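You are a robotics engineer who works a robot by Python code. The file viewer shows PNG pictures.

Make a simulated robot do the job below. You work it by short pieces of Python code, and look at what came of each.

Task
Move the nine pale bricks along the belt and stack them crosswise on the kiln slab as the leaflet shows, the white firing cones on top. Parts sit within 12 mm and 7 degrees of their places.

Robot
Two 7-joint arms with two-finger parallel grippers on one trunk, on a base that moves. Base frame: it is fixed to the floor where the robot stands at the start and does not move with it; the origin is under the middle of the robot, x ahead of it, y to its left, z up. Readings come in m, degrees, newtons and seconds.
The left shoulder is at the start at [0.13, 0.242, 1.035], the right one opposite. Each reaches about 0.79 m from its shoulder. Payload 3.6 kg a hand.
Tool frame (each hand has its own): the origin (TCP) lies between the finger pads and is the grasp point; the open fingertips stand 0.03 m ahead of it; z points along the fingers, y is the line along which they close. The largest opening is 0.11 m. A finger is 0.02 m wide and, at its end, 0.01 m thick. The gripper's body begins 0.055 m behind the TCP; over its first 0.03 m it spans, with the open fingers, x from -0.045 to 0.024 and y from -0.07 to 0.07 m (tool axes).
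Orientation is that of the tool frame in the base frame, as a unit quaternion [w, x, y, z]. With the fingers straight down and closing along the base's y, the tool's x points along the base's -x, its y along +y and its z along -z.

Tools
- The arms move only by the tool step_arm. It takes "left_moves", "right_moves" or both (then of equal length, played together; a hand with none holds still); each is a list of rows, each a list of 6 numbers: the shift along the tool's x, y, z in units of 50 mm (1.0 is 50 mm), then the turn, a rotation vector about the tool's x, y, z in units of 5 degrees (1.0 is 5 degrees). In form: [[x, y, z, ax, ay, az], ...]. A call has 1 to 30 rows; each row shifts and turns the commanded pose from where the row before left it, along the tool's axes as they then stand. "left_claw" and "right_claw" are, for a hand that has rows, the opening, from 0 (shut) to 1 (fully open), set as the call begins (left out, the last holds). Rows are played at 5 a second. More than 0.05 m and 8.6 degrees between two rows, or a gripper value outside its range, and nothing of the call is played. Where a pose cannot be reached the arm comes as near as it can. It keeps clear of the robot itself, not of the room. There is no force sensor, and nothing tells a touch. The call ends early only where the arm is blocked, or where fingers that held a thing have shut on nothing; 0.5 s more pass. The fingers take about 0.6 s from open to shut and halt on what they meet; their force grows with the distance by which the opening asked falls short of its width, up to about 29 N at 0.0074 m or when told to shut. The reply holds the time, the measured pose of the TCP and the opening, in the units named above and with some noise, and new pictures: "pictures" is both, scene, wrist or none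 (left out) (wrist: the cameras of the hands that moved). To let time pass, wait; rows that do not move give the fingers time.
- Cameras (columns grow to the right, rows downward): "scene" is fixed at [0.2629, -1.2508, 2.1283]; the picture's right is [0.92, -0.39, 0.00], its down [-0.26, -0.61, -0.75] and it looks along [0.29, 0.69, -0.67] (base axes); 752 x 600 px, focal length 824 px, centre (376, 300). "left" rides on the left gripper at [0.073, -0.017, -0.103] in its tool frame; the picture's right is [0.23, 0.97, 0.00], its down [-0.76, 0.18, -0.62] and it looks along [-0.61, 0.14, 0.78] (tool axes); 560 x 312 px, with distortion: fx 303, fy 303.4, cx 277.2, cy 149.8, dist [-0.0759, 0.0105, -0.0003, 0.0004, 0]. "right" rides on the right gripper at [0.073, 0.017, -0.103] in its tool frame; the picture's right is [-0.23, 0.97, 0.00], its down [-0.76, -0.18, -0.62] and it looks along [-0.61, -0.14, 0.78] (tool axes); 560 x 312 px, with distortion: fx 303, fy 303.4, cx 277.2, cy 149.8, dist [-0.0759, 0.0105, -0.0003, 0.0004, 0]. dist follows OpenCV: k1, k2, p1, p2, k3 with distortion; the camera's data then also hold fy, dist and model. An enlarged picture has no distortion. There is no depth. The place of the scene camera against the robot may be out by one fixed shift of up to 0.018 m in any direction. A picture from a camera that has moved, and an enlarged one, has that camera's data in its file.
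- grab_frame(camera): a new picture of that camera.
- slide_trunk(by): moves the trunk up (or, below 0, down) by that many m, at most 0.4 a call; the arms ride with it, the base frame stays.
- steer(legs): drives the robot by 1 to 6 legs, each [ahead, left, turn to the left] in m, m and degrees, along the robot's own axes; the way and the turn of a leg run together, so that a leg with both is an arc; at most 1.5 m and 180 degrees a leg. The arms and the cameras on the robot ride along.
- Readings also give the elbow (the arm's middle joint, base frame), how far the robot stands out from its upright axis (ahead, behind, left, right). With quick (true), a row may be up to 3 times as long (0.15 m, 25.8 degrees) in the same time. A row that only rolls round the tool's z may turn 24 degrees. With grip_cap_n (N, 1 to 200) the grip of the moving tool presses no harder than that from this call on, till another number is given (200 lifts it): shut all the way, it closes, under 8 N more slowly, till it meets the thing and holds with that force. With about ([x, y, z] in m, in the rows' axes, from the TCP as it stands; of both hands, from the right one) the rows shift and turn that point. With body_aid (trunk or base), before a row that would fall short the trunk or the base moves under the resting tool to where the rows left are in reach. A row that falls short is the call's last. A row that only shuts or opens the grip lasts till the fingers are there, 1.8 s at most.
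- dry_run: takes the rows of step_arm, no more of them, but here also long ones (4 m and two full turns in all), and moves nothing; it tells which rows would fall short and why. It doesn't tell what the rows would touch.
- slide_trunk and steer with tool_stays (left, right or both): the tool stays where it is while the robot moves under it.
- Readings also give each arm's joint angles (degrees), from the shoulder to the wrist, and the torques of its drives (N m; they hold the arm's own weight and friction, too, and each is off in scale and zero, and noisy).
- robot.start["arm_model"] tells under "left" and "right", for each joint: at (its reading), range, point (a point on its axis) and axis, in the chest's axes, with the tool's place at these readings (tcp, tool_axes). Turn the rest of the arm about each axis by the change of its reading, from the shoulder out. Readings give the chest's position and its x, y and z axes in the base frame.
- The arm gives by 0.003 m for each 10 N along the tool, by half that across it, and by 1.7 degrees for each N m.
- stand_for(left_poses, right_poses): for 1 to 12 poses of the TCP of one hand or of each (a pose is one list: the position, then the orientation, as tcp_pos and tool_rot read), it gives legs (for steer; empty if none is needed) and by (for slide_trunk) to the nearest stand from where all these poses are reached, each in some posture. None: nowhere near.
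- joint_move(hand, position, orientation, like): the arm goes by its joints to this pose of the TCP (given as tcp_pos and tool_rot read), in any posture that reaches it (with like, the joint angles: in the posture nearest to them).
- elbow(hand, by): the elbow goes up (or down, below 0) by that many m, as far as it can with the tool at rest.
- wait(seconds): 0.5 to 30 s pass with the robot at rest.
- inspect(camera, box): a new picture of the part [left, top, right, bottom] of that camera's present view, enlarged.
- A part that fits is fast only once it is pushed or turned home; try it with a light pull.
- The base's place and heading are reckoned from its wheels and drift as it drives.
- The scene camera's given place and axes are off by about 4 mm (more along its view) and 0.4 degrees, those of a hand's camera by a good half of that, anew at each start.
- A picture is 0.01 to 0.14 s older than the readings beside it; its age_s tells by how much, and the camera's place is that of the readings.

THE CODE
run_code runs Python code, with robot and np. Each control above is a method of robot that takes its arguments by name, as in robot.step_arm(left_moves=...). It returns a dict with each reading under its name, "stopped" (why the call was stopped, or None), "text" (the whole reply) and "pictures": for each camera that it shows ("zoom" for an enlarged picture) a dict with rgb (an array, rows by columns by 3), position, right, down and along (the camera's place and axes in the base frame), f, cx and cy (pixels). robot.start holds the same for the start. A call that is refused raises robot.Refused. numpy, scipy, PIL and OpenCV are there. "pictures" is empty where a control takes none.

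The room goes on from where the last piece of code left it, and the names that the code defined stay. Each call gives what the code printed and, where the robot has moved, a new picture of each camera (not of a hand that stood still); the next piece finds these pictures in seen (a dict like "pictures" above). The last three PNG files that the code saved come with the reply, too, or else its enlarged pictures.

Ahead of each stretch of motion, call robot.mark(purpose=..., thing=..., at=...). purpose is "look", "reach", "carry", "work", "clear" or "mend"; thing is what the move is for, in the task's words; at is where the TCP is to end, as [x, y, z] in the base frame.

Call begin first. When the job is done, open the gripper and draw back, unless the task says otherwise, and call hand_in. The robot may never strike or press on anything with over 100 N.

Request:
begin()

```text
The code runs in /workdir/runs/start0.
clock: 0.0
left_tcp_pos: [0.4348, 0.1965, 1.0428]
left_tool_rot: [0.0, -0.002, 1.0, 0.0]
left_width: 0.1099
left_joint angles: [151.9, 47.3, -103.3, 116.6, 163.9, -116.6, 106.4]
left_joint torques: [10.92, -2.7, 4.81, -3.91, 0.05, 0.05, -0.03]
left_elbow: [0.3038, 0.4535, 1.1938]
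right_tcp_pos: [0.4019, -0.2512, 1.0998]
right_tool_rot: [-0.001, 0.001, 1.0, -0.001]
right_width: 0.11
right_joint angles: [147.7, 55.7, -85.8, 114.6, -111.4, 147.2, -171.9]
right_joint torques: [9.1, -4.43, 5.14, -3.56, 0.16, 0.05, 0.15]
right_elbow: [0.2833, -0.4858, 1.1651]
trunk travel left (down, up): [-0.154, 0.609]
robot x, y, heading: [0.0001, -0.0024, 0.0]
stands out: [0.49, 0.27, 0.519, 0.549]
chest position: [0.1107, -0.0003, 1.0411]
chest axes: [[0.9513, 0.0, -0.3082], [0.0, 1.0, 0.0], [0.3082, 0.0, 0.9513]]
at 0 s; pictures: scene, right, left
```

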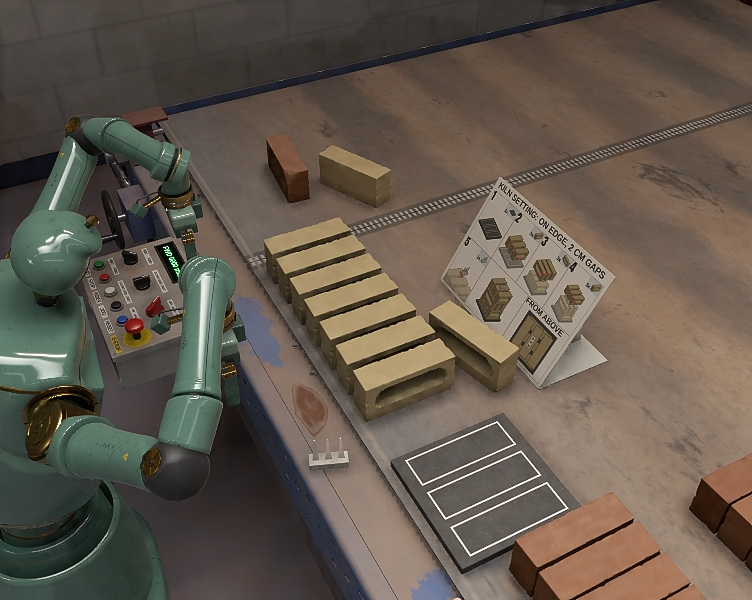

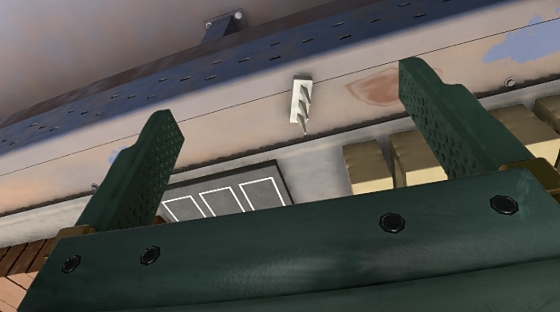

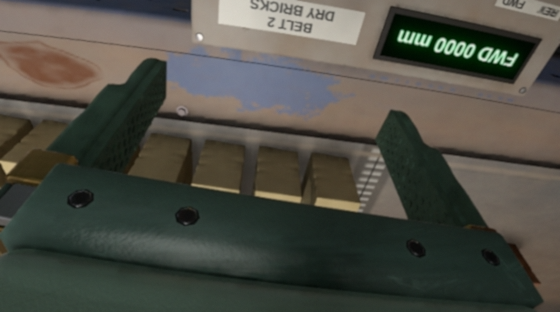

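```python
from PIL import Image
print(robot.start.keys())
print(robot.start['arm_model'])
def insp(cam, box, name=None):
    r = robot.inspect(camera=cam, box=box)
    p = r['pictures']['zoom']
    if name: Image.fromarray(p['rgb']).save(name)
    return p
p=insp('scene',[430,165,630,400],'leaf.png')
print({k:v for k,v in p.items() if k!='rgb'}, p['rgb'].shape)
p=insp('scene',[60,215,260,400],'panel.png')
```

```text
dict_keys(['stopped', 'text', 'clock', 'left_tcp_pos', 'left_tool_rot', 'left_width', 'left_joint angles', 'left_joint torques', 'left_elbow', 'right_tcp_pos', 'right_tool_rot', 'right_width', 'right_joint angles', 'right_joint torques', 'right_elbow', 'trunk travel left (down, up)', 'robot x, y, heading', 'stands out', 'chest position', 'chest axes', 'pictures', 'arm_model'])
{'left': {'at': [151.93, 47.27, -103.31, 116.57, 163.86, -116.57, 106.36], 'range': [[-66.0, 170.0], [-23.0, 147.0], [-147.0, 147.0], [2.0, 144.0], [-164.0, 164.0], [-164.0, 164.0], [-172.0, 172.0]], 'point': [[0.0193, 0.1737, 0.0001], [0.0193, 0.2417, 0.0001], [0.0491, 0.3105, 0.0562], [0.1345, 0.4517, 0.2022], [0.1812, 0.3775, 0.2431], [0.2477, 0.1975, 0.2821], [0.2646, 0.1975, 0.2298]], 'axis': [[0.0, -1.0, 0.0], [-0.8827, 0.0, 0.47], [-0.3189, -0.7345, -0.5989], [0.7795, 0.1562, -0.6067], [-0.3396, 0.9192, -0.1996], [-0.9449, 0.2428, 0.2196], [-0.3082, 0.0, 0.9513]], 'slides': [False, False, False, False, False, False, False], 'tcp': [0.3062, 0.1975, 0.1014], 'tool_axes': [[-0.9513, -0.0014, -0.3082], [-0.0013, 1.0, -0.0005], [0.3082, 0.0, -0.9513]]}, 'right': {'at': [147.71, 55.69, -85.81, 114.65, -111.38, 147.19, -171.91], 'range': [[-66.0, 170.0], [-23.0, 147.0], [-147.0, 147.0], [2.0, 144.0], [-164.0, 164.0], [-164.0, 164.0], [-172.0, 172.0]], 'point': [[0.0193, -0.1737, 0.0001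], [0.0193, -0.2417, 0.0001], [0.0474, -0.319, 0.0447], [0.1241, -0.483, 0.1703], [0.1568, -0.4192, 0.2352], [0.1995, -0.2517, 0.3272], [0.2165, -0.2517, 0.2749]], 'axis': [[0.0, -1.0, 0.0], [0.8457, 0.0, -0.5337], [0.3008, -0.826, 0.4767], [-0.8756, -0.0411, 0.4813], [0.218, 0.8554, 0.4698], [0.038, 0.8572, -0.5137], [0.308, -0.0002, -0.9514]], 'slides': [False, False, False, False, False, False, False], 'tcp': [0.258, -0.2518, 0.1464], 'tool_axes': [[-0.9514, -0.0002, -0.308], [-0.0002, 1.0, -0.0003], [0.308, -0.0002, -0.9514]]}}
{'position': array([ 0.2629, -1.2508,  2.1283]), 'right': array([ 0.9229, -0.3851,  0.    ]), 'down': array([-0.2563, -0.6143, -0.7463]), 'along': array([ 0.2874,  0.6888, -0.6656]), 'f': 2104.5, 'cx': -17.2, 'cy': 344.7, 'age_s': 0.072} (600, 752, 3)
at 0 s; pictures: leaf.png, panel.png
```

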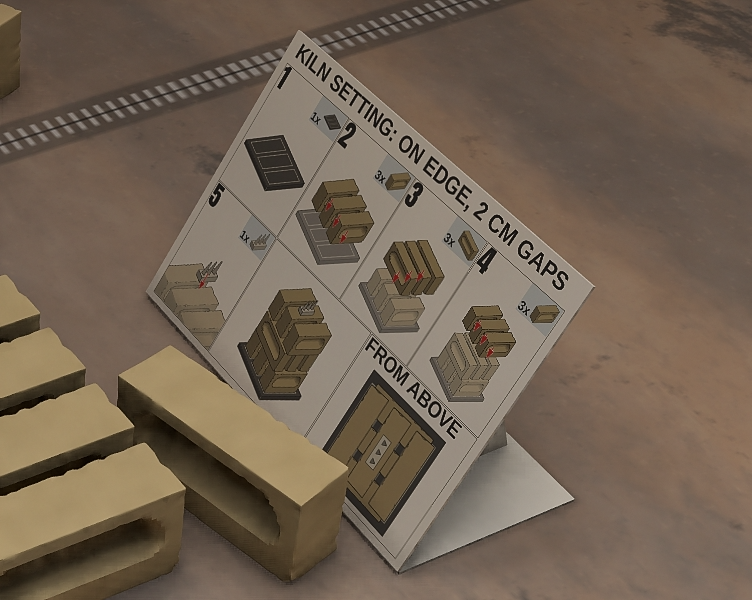

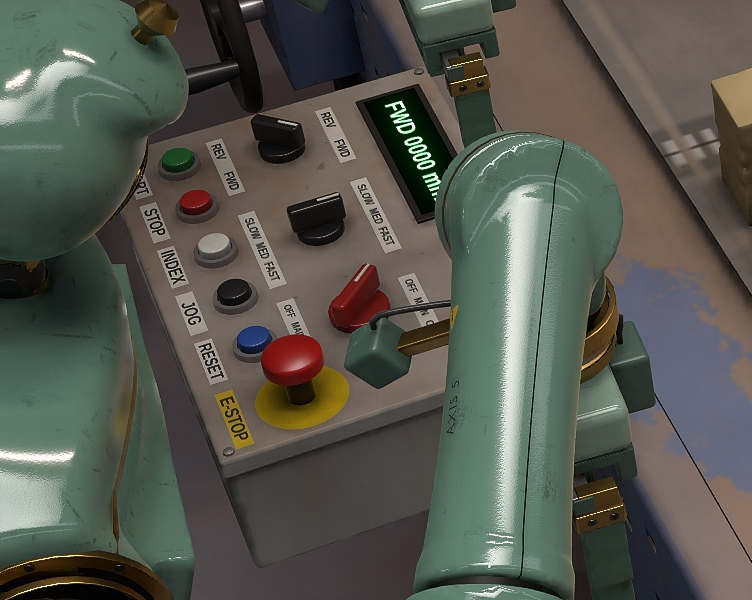

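```python
import cv2
S = robot.start['pictures']['scene']
print({k:v for k,v in S.items() if k!='rgb'})
def ray(p,u,v):
    if 'dist' in p and p.get('dist') is not None:
        K=np.array([[p['f'],0,p['cx']],[0,p.get('fy',p['f']),p['cy']],[0,0,1.]])
        x,y=cv2.undistortPoints(np.array([[[u,v]]],float),K,np.array(p['dist'],float))[0,0]
    else:
        x=(u-p['cx'])/p['f']; y=(v-p['cy'])/p['f']
    d=np.array(p['along'])+x*np.array(p['right'])+y*np.array(p['down'])
    return np.array(p['position'],float), d/np.linalg.norm(d)
def hit(p,u,v,z):
    o,d=ray(p,u,v); return o+d*(z-o[2])/d[2]
def proj(p,X):
    X=np.atleast_2d(np.array(X,float))-np.array(p['position'])
    Rm=np.array([p['right'],p['down'],p['along']],float)
    c=X@np.linalg.inv(Rm)
    if 'dist' in p and p.get('dist') is not None:
        K=np.array([[p['f'],0,p['cx']],[0,p.get('fy',p['f']),p['cy']],[0,0,1.]])
        return cv2.projectPoints(c,np.zeros(3),np.zeros(3),K,np.array(p['dist'],float))[0][:,0]
    return np.c_[p['cx']+p['f']*c[:,0]/c[:,2], p['cy']+p['f']*c[:,1]/c[:,2]]
a=insp('scene',[440,230,540,330],'a.png')
b=insp('scene',[490,290,590,390],'b.png')
c=insp('scene',[490,210,610,330],'c.png')
```

```text
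{'position': array([ 0.2629, -1.2508,  2.1283]), 'right': array([ 0.9229, -0.3851,  0.    ]), 'down': array([-0.2563, -0.6143, -0.7463]), 'along': array([ 0.2874,  0.6888, -0.6656]), 'f': 824.2, 'cx': 376.0, 'cy': 300.0, 'age_s': 0.072}
at 0 s; pictures: a.png, b.png, c.png
```

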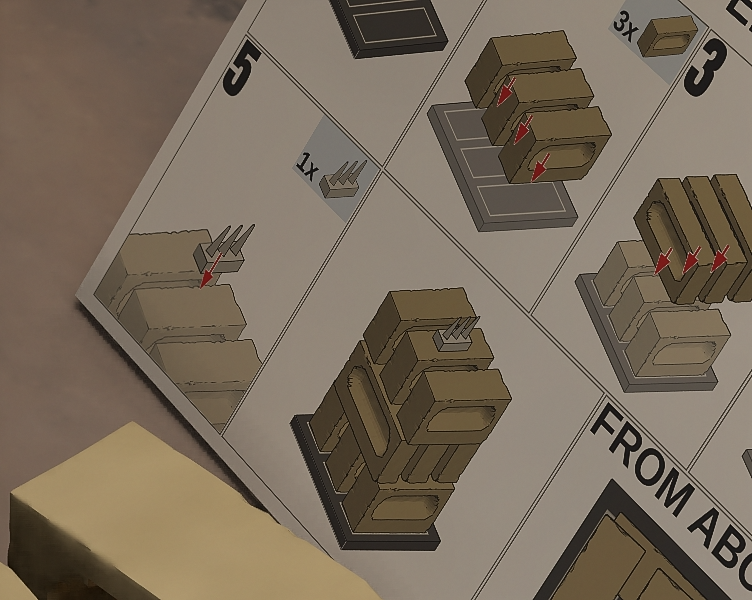

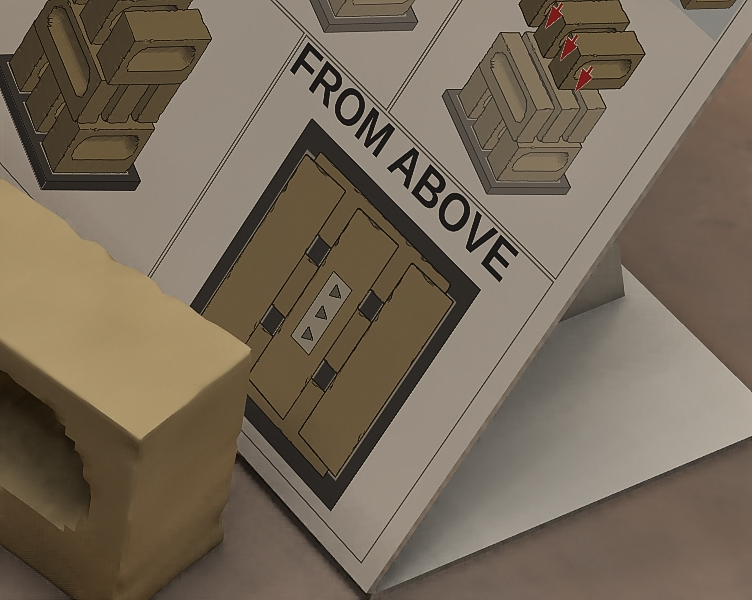

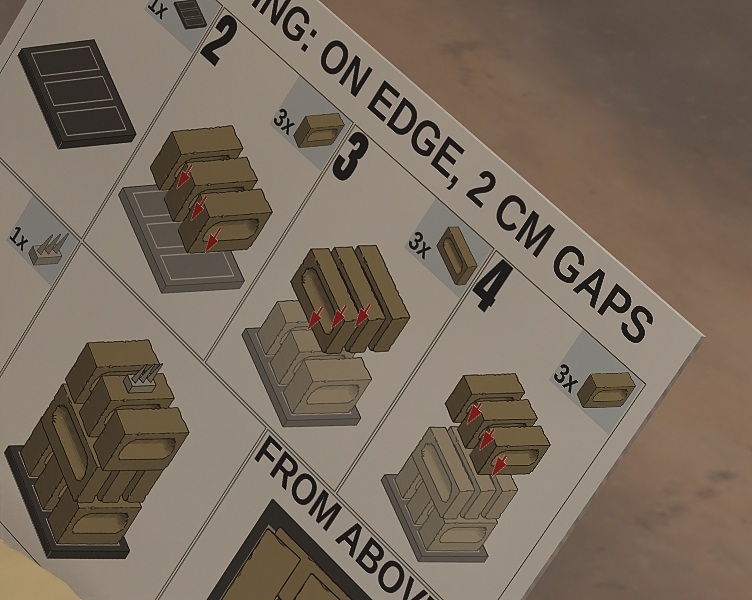

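```python
def mosaic(box, k=6, step=(120,96)):
    # returns virtual camera with k x zoom
    l,t,r,b=box
    W,H=int((r-l)*k),int((b-t)*k)
    out=np.zeros((H,W,3),np.uint8)
    vc=dict(position=S['position'],right=S['right'],down=S['down'],along=S['along'],f=S['f']*k,cx=(S['cx']-l)*k,cy=(S['cy']-t)*k)
    for y in np.arange(t,b,step[1]):
        for x in np.arange(l,r,step[0]):
            x0=min(max(x-2,0),752-125); y0=min(max(y-2,0),500)
            p=robot.inspect(camera='scene',box=[int(x0),int(y0),int(x0+125),int(y0+100)])['pictures']['zoom']
            s=vc['f']/p['f']
            M=np.array([[s,0,vc['cx']-s*p['cx']],[0,s,vc['cy']-s*p['cy']]])
            w=cv2.warpAffine(p['rgb'],M,(W,H),flags=cv2.INTER_CUBIC)
            m=cv2.warpAffine(np.full(p['rgb'].shape[:2],255,np.uint8),M,(W,H))
            m=cv2.erode(m,np.ones((5,5),np.uint8))==255
            out[m]=w[m]
    vc['rgb']=out
    return vc
L=mosaic([430,170,630,395])
Image.fromarray(L['rgb']).save('leafm.png')
src=(np.array([[499.5,177],[615,276.8],[539,388.5],[440.3,279.5]])-[430,170])*6
Hh=cv2.getPerspectiveTransform(src.astype('f4'),np.array([[0,0],[1400,0],[1400,1000],[0,1000]],'f4'))
Image.fromarray(cv2.warpPerspective(L['rgb'],Hh,(1400,1000),flags=cv2.INTER_CUBIC)).save('leafr.png')
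```

```text
at 0 s; pictures: leafm.png, leafr.png
```

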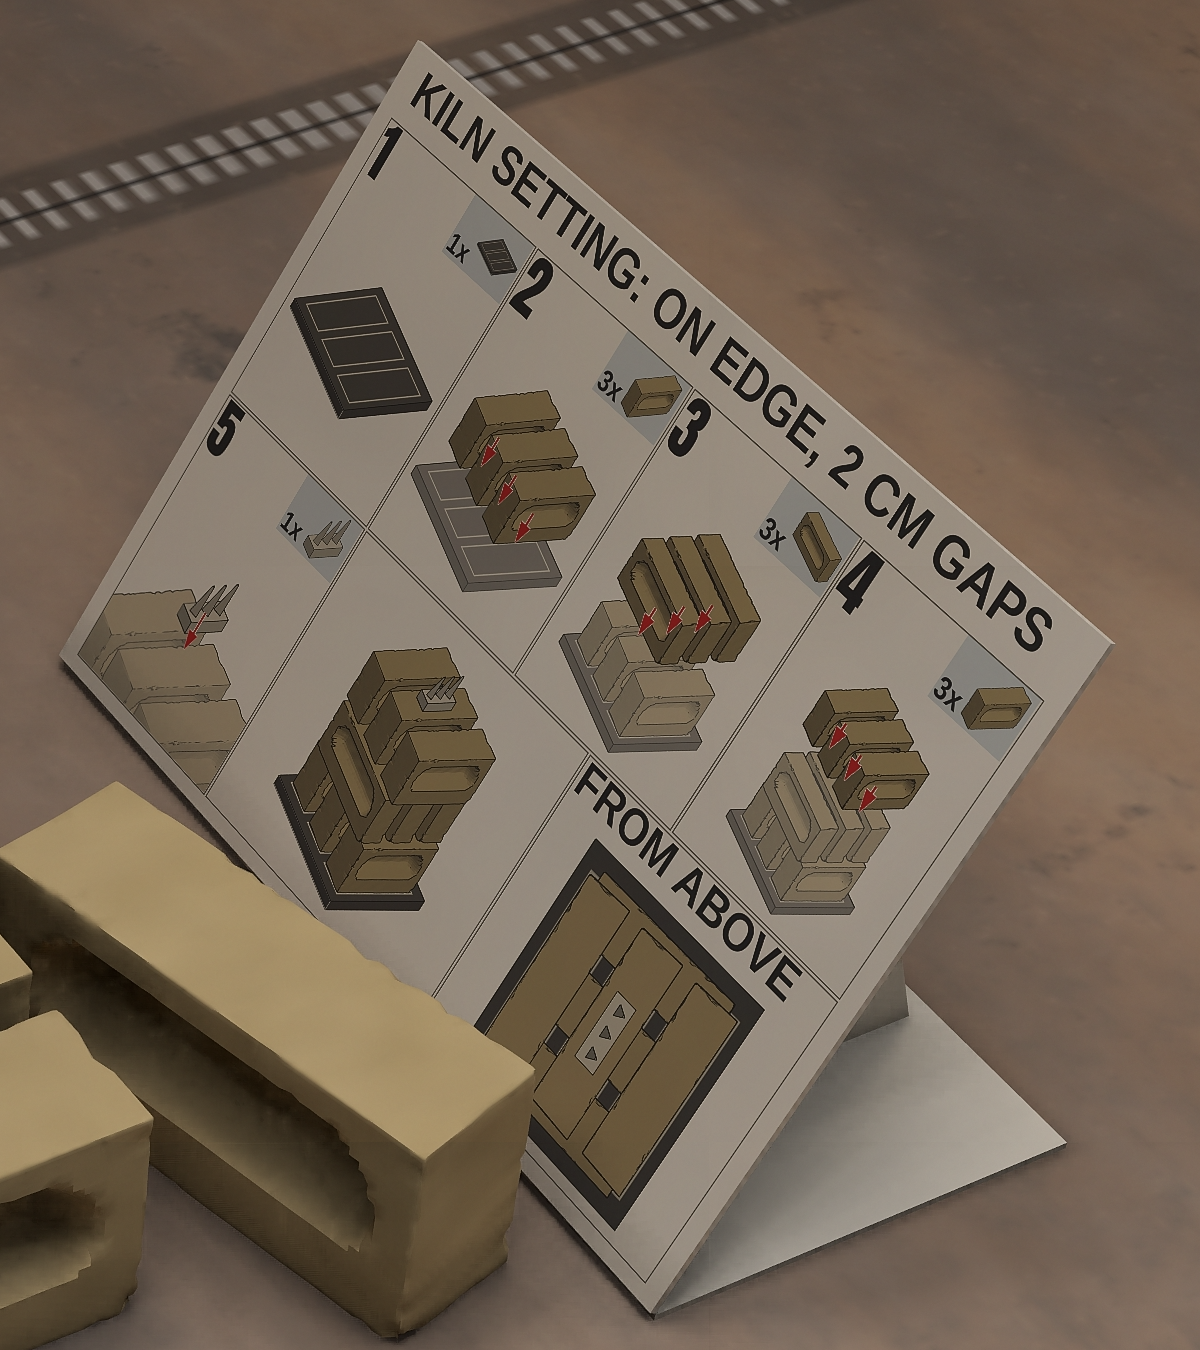

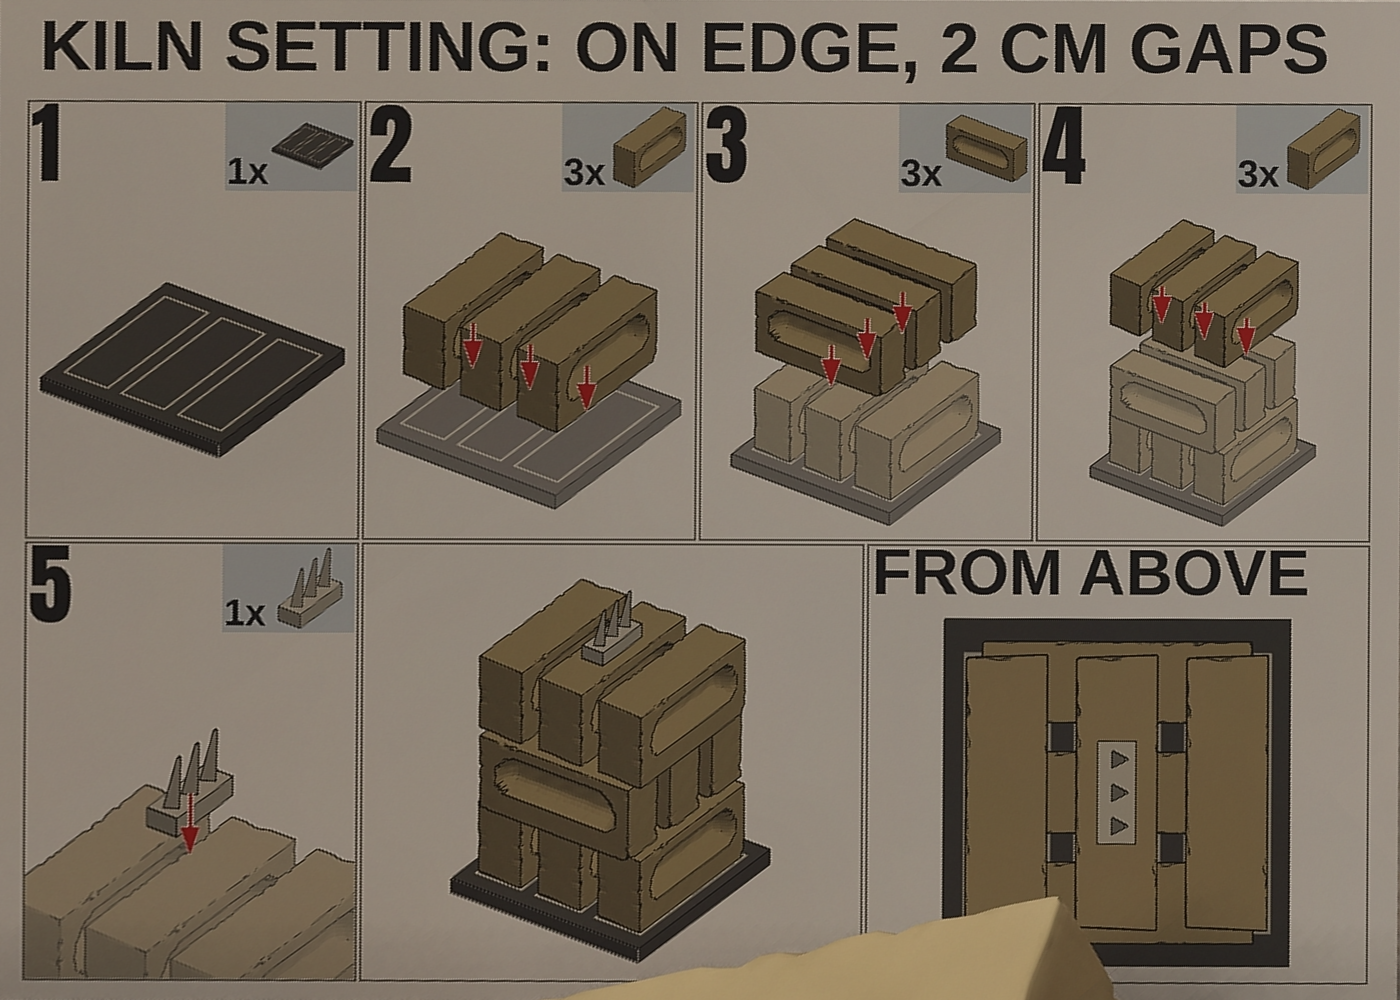

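```python
A=mosaic([250,200,530,430],k=5); Image.fromarray(A['rgb']).save('A.png')
B=mosaic([290,400,600,590],k=5); Image.fromarray(B['rgb']).save('B.png')
C=mosaic([240,115,420,225],k=6); Image.fromarray(C['rgb']).save('C.png')
```

```text
at 0 s; pictures: A.png, B.png, C.png
```

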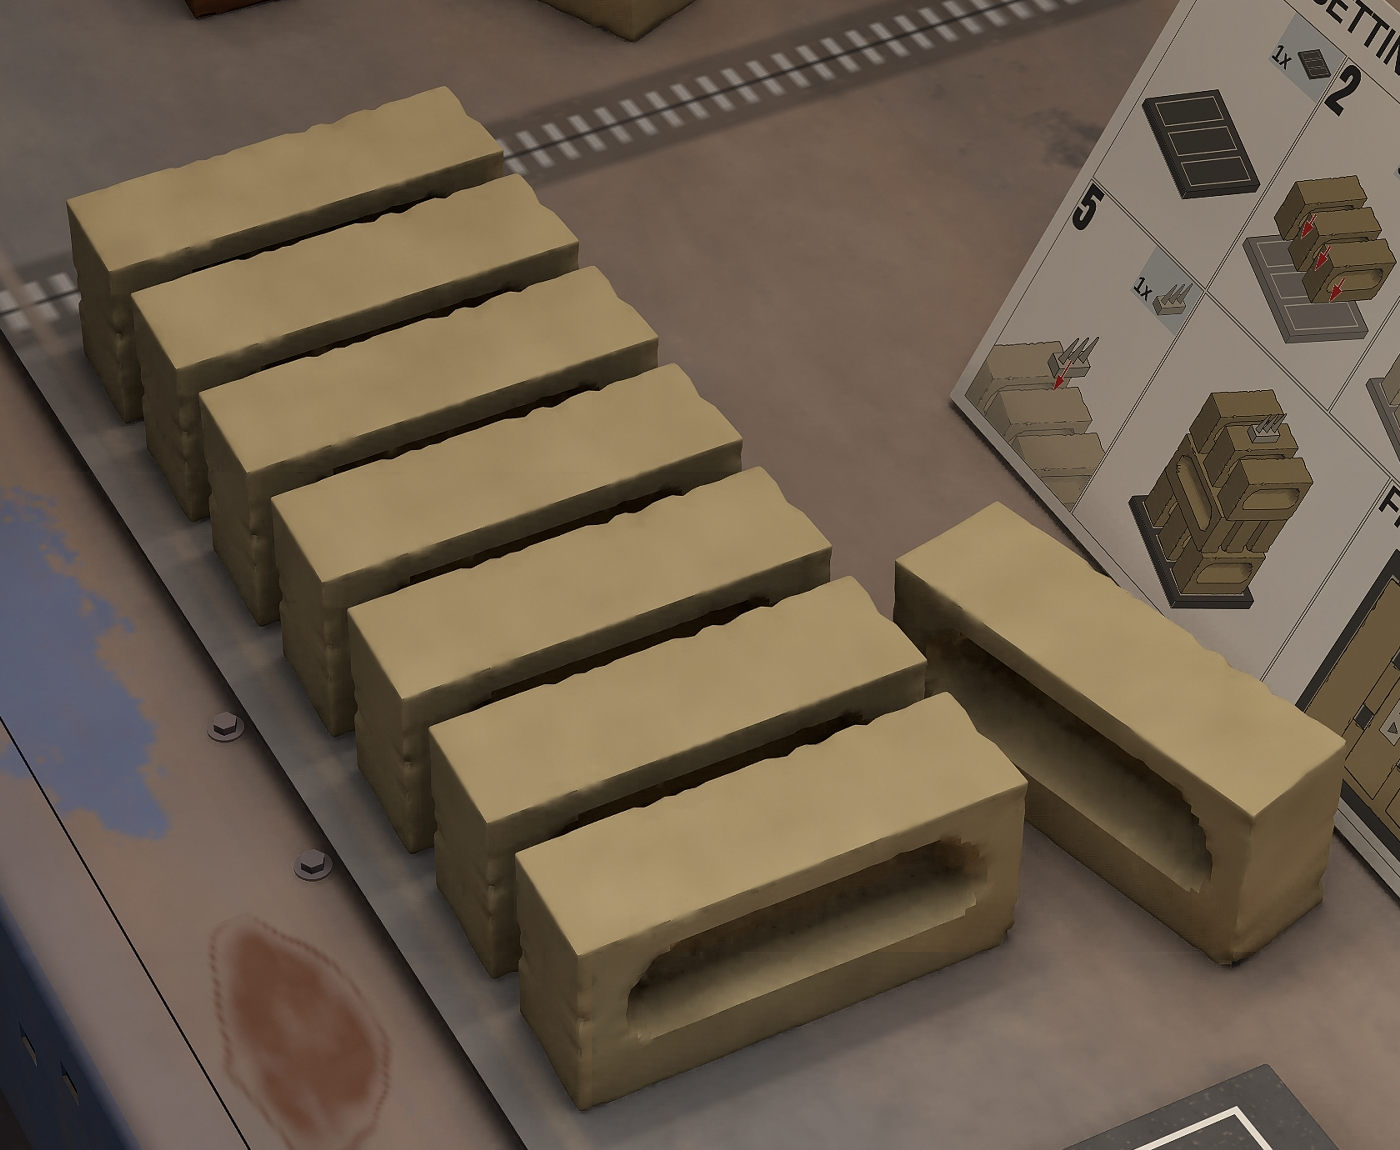

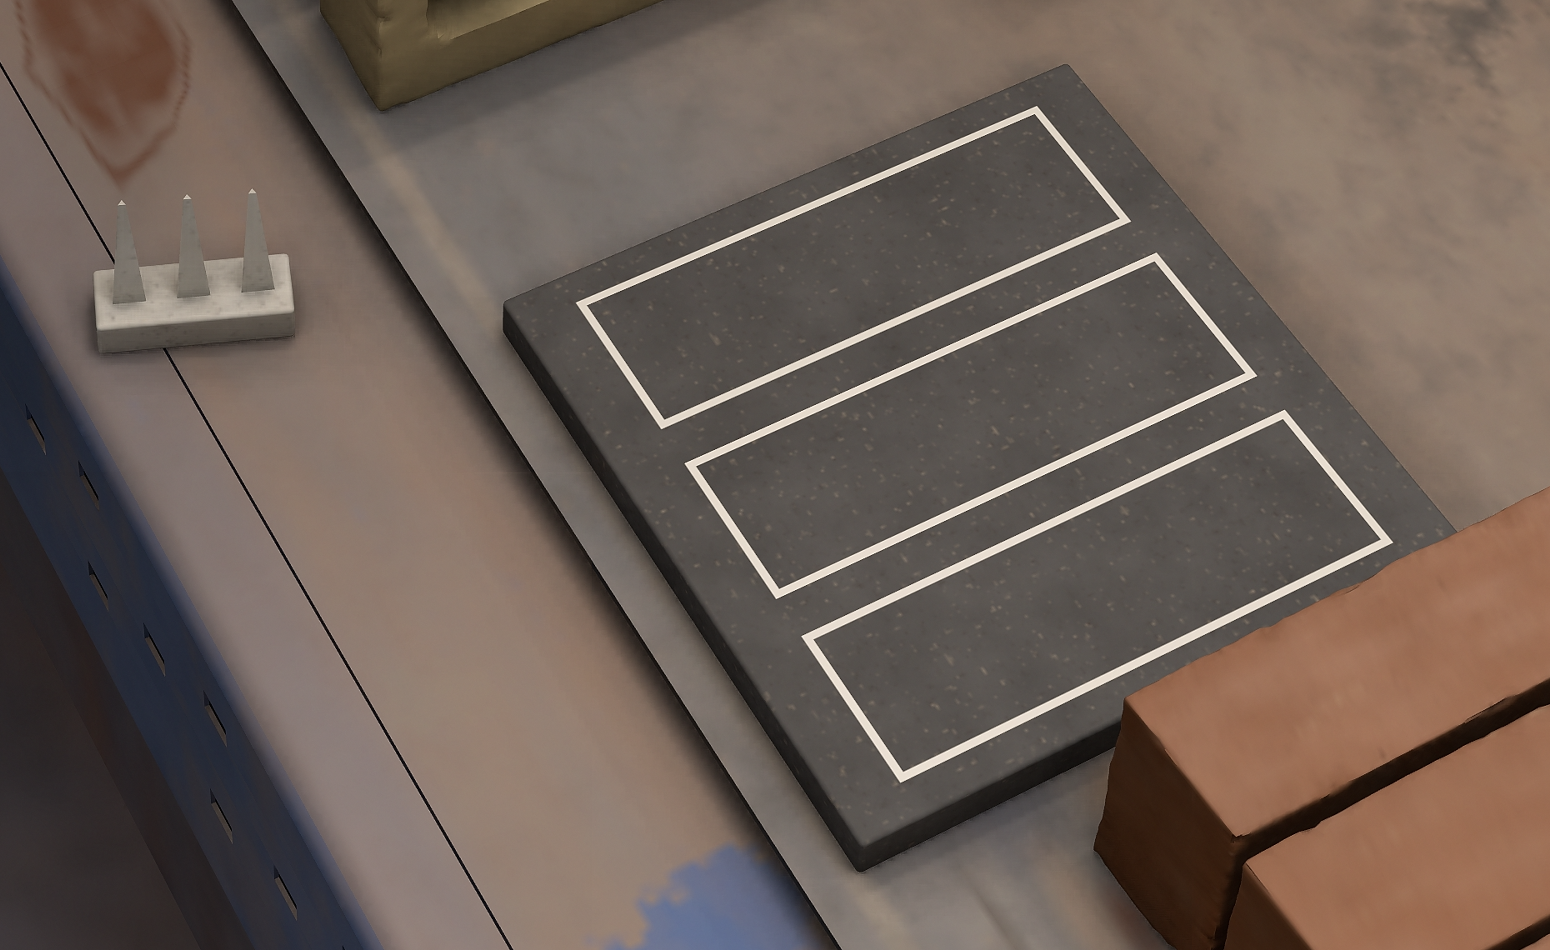

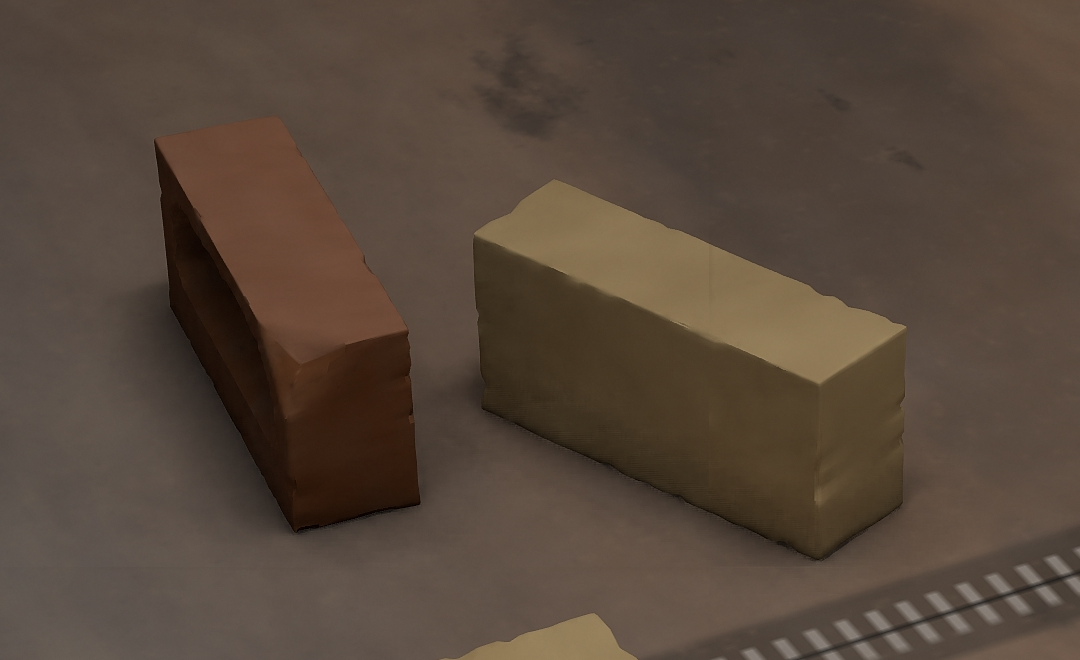

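```python
R1=insp('right',[150,120,310,240],'R1.png')
R2=insp('right',[270,60,430,200],'R2.png')
L1=insp('left',[120,80,380,230],'L1.png')
for p in (R1,R2,L1): print({k:v for k,v in p.items() if k!='rgb'}, p['rgb'].shape)
```

```text
{'position': array([ 0.329 , -0.2358,  1.2022]), 'right': array([ 0.2279,  0.9737, -0.0013]), 'down': array([ 0.7615, -0.1774,  0.6235]), 'along': array([ 0.6069, -0.143 , -0.7818]), 'f': 773.1, 'cx': 403.5, 'cy': 76.9, 'age_s': 0.046} (312, 560, 3)
{'position': array([ 0.329 , -0.2358,  1.2022]), 'right': array([ 0.2279,  0.9737, -0.0013]), 'down': array([ 0.7615, -0.1774,  0.6235]), 'along': array([ 0.6069, -0.143 , -0.7818]), 'f': 659.6, 'cx': 117.1, 'cy': 200.2, 'age_s': 0.046} (312, 560, 3)
{'position': array([0.3625, 0.1813, 1.1453]), 'right': array([-2.285e-01,  9.735e-01, -3.000e-04]), 'down': array([0.7613, 0.1788, 0.6231]), 'along': array([ 0.6067,  0.1422, -0.7821]), 'f': 614.4, 'cx': 337.9, 'cy': 144.8, 'age_s': 0.043} (312, 560, 3)
at 0 s; pictures: R1.png, R2.png, L1.png
```

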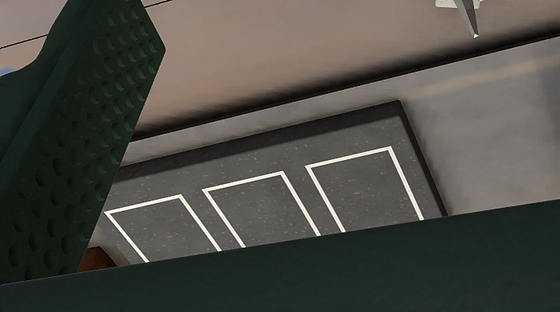

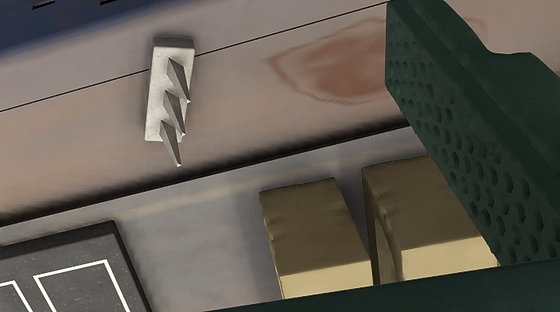

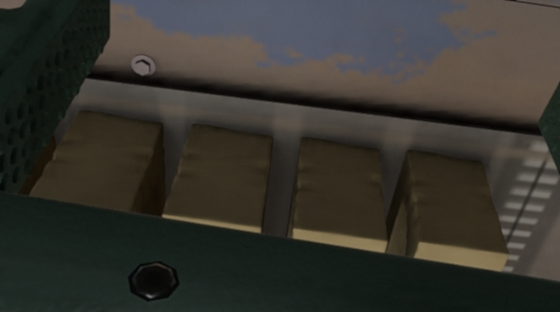

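```python
np.set_printoptions(precision=4,suppress=True,linewidth=160)
def tri(*obs):
    Am=np.zeros((3,3));b=np.zeros(3);rs=[]
    for p,u,v in obs:
        o,d=ray(p,u,v);M=np.eye(3)-np.outer(d,d);Am+=M;b+=M@o;rs.append((o,M))
    X=np.linalg.solve(Am,b)
    return X,[M@(X-o) for o,M in rs][0]*2
pairs=[('o1a',(B,577,302),(R1,391,146)),('o1b',(B,662,429),(R1,305,165)),('o2a',(B,685,463),(R1,283,171)),('o2b',(B,777,599),(R1,202,189)),('o3a',(B,802,636),(R1,182,194)),('o3b',(B,901,783),(R1,104,212)),
('tip1',(B,121.5,203),(R2,189,101)),('tip2',(B,187,197),(R2,184,133)),('tip3',(B,252,191),(R2,178.5,165)),
('b1 bot',(A,582,1110),(R2,259,192)),('b1 top',(A,579,955),(R2,280,276)),('b1 top2',(A,516,853),(R2,371,259)),('b2 top',(A,488,823),(R2,402,251)),
('bolt',(A,225,722),(L1,142,67)),('b7top',(A,67,201),(L1,507,254)),('b7top2',(A,109,271),(L1,418,241)),('b6top',(A,132,294),(L1,387,241)),('b6top2',(A,177,368),(L1,293,229))]
for n,*o in pairs: print(n,*tri(*o))
```

```text
o1a [ 0.7089 -0.3347  0.7912] [0.0001 0.0001 0.0001]
o1b [ 0.7147 -0.4024  0.79  ] [-0.0002 -0.0001 -0.0001]
o2a [ 0.7162 -0.4203  0.7906] [0.0001 0.0001 0.0001]
o2b [ 0.7223 -0.4882  0.7894] [-0.0003 -0.0002 -0.0002]
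o3a [ 0.7241 -0.5058  0.789 ] [0. 0. 0.]
o3b [ 0.7297 -0.5745  0.7891] [-0.0003 -0.0001 -0.0002]
tip1 [ 0.5516 -0.2407  0.8228] [0.0022 0.001  0.0013]
tip2 [ 0.5764 -0.2479  0.8221] [0.0013 0.0007 0.0008]
tip3 [ 0.6011 -0.256   0.8234] [0.0011 0.0006 0.0008]
b1 bot [ 0.68   -0.1986  0.773 ] [0.0003 0.0003 0.0003]
b1 top [ 0.6788 -0.1997  0.8715] [-0.0003 -0.0003 -0.0004]
b1 top2 [ 0.6758 -0.1374  0.8721] [-0.0003 -0.0004 -0.0005]
b2 top [ 0.671  -0.1176  0.8735] [-0. -0. -0.]
bolt [0.62   0.0955 0.7604] [0.0046 0.0016 0.0027]
b7top [0.6309 0.3558 0.8792] [0.0006 0.0006 0.001 ]
b7top2 [0.6343 0.2971 0.8771] [0.0008 0.0007 0.0011]
b6top [0.64   0.2782 0.8755] [0.0012 0.001  0.0016]
b6top2 [0.6433 0.2177 0.8747] [0.0017 0.0012 0.0019]
at 0 s; pictures: none, as the robot has not moved
```

```python
zt=0.872
tops={1:[(579,955),(1027,781),(947,691),(516,853)],
2:[(488,823),(927,661),(850,575),(429,727)],
3:[(403,700),(831,547),(760,465),(348,608)],
4:[(325,583),(742,440),(676,362),(271,498)],
5:[(247,473),(658,337),(595,265),(199,393)],
6:[(177,368),(579,241),(520,172),(132,294)],
7:[(109,271),(503,151),(445,85),(67,201)],
8:[(1254,818),(1346,743),(997,501),(895,559)]}
def rect(P):
    P=np.array(P);c=P.mean(0)
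    e1=(P[1]-P[0]+P[2]-P[3])/2;e2=(P[3]-P[0]+P[2]-P[1])/2
    return c,round(np.linalg.norm(e1),4),round(np.linalg.norm(e2),4),round(np.degrees(np.arctan2(e1[1],e1[0])),2),round(np.degrees(np.arctan2(e2[1],e2[0])),2)
for k,v in tops.items(): print(k,*rect([hit(A,*q,zt) for q in v]))
print(9,*rect([hit(C,*q,zt) for q in [(820,385),(907,326),(555,179),(473,234)]]))
print('red',*rect([hit(C,*q,zt) for q in [(295,362),(408,331),(280,116),(154,139)]]))
zs=0.79
for v in ([(662,429),(1131,221),(1037,106),(577,302)],[(777,599),(1257,376),(1158,253),(685,463)],[(901,783),(1393,542),(1286,410),(802,636)]):
    print('outline',*rect([hit(B,*q,zs) for q in v]))
print([hit(B,*q,zs) for q in [(503,302),(1068,63),(862,848)]])
def height(p,top,bot,zb):
    Xb=hit(p,*bot,zb);o,d=ray(p,*top);t=np.dot(Xb[:2]-o[:2],d[:2])/np.dot(d[:2],d[:2]);return Xb,(o+t*d)
print(height(A,(579,955),(582,1110),.772),height(A,(1254,818),(1232,968),.772),height(C,(820,385),(818,560),.772),height(B,(862,848),(860,873),.772))
print('red stack',hit(B,1127,700,zt),hit(B,1238,838,zt),hit(B,1549,487,zt),height(B,(1127,700),(1094,850),.772))
print('leaf bottom',hit(L,62,657,.772),hit(L,655,1315,.772),hit(L,1067,1143,.772))
print('cones', rect([hit(B,*q,0.778) for q in [(97,330),(293,312),(289,254),(94,270)]]))
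print(tri((B,97,330),(R2,153,46)),tri((B,94,270),(R2,195,49)),tri((B,293,312),(R2,144,140)),tri((B,100,353),(R2,154,37)))
```

```text
1 [ 0.7829 -0.1594  0.872 ] 0.2116 0.0629 4.88 94.7
2 [ 0.7755 -0.0759  0.872 ] 0.2115 0.0635 4.76 94.77
3 [0.7683 0.0078 0.872 ] 0.2114 0.0641 4.83 94.06
4 [0.7613 0.091  0.872 ] 0.2114 0.064 4.83 94.4
5 [0.7539 0.175  0.872 ] 0.2121 0.0631 4.81 94.28
6 [0.7472 0.2588 0.872 ] 0.212 0.0628 4.76 94.16
7 [0.7393 0.3422 0.872 ] 0.2116 0.0632 4.83 94.41
8 [ 0.965  -0.1254  0.872 ] 0.0627 0.2128 19.34 109.07
9 [0.9747 0.6147 0.872 ] 0.0629 0.2113 29.33 119.51
red [0.8123 0.7261 0.872 ] 0.0601 0.211 0.81 89.56
outline [ 0.8218 -0.3589  0.79  ] 0.2203 0.0685 4.79 94.82
outline [ 0.8292 -0.4451  0.79  ] 0.2206 0.0683 4.73 94.73
outline [ 0.8366 -0.5314  0.79  ] 0.2208 0.0684 4.79 94.77
[array([ 0.6819, -0.3225,  0.79  ]), array([ 0.9521, -0.3001,  0.79  ]), array([ 0.7047, -0.5925,  0.79  ])]
(array([ 0.6801, -0.1981,  0.772 ]), array([ 0.6797, -0.1979,  0.8697])) (array([ 0.9735, -0.2335,  0.772 ]), array([ 0.9736, -0.2336,  0.8667])) (array([0.9992, 0.5114, 0.772 ]), array([1.    , 0.5111, 0.8696])) (array([ 0.7054, -0.5922,  0.772 ]), array([ 0.7051, -0.5919,  0.7889]))
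red stack [ 0.7878 -0.6179  0.872 ] [ 0.7958 -0.6782  0.872 ] [ 0.9721 -0.6004  0.872 ] (array([ 0.7877, -0.6167,  0.772 ]), array([ 0.7883, -0.6172,  0.8706]))
leaf bottom [1.0297 0.1621 0.772 ] [ 1.0668 -0.2584  0.772 ] [ 1.2573 -0.2428  0.772 ]
cones (array([ 0.5721, -0.261 ,  0.778 ]), np.float64(0.0793), np.float64(0.0297), np.float64(-16.49), np.float64(72.56))
(array([ 0.5323, -0.2587,  0.7718]), array([0.0025, 0.0009, 0.0011])) (array([ 0.5408, -0.2304,  0.7727]), array([0.0024, 0.0009, 0.0012])) (array([ 0.6082, -0.2809,  0.7718]), array([0.0019, 0.0009, 0.0011])) (array([ 0.5332, -0.2576,  0.755 ]), array([0.003 , 0.001 , 0.0013]))
at 0 s; pictures: none, as the robot has not moved
```

```python
D=mosaic([0,90,300,400],k=4); Image.fromarray(D['rgb']).save('D.png')
E=mosaic([0,300,400,600],k=3.5); Image.fromarray(np.clip((E['rgb']/255.)**0.6*255,0,255).astype('u1')).save('E.png')
r0=robot.start['pictures']['right'];l0=robot.start['pictures']['left']
Image.fromarray(cv2.resize(np.clip((np.vstack([r0['rgb'],l0['rgb']])/255.)**0.65*255,0,255).astype('u1'),None,fx=2.5,fy=2.5,interpolation=cv2.INTER_CUBIC)).save('F.png')
print({k:v for k,v in r0.items() if k!='rgb'})
```

```text
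{'position': array([ 0.329 , -0.2358,  1.2022]), 'right': array([ 0.2279,  0.9737, -0.0013]), 'down': array([ 0.7615, -0.1774,  0.6235]), 'along': array([ 0.6069, -0.143 , -0.7818]), 'f': 303.0, 'cx': 277.2, 'cy': 149.8, 'fy': 303.4, 'dist': array([-0.0759,  0.0105, -0.0003,  0.0004,  0.    ]), 'model': 'radial', 'age_s': 0.046}
at 0 s; pictures: D.png, E.png, F.png
```

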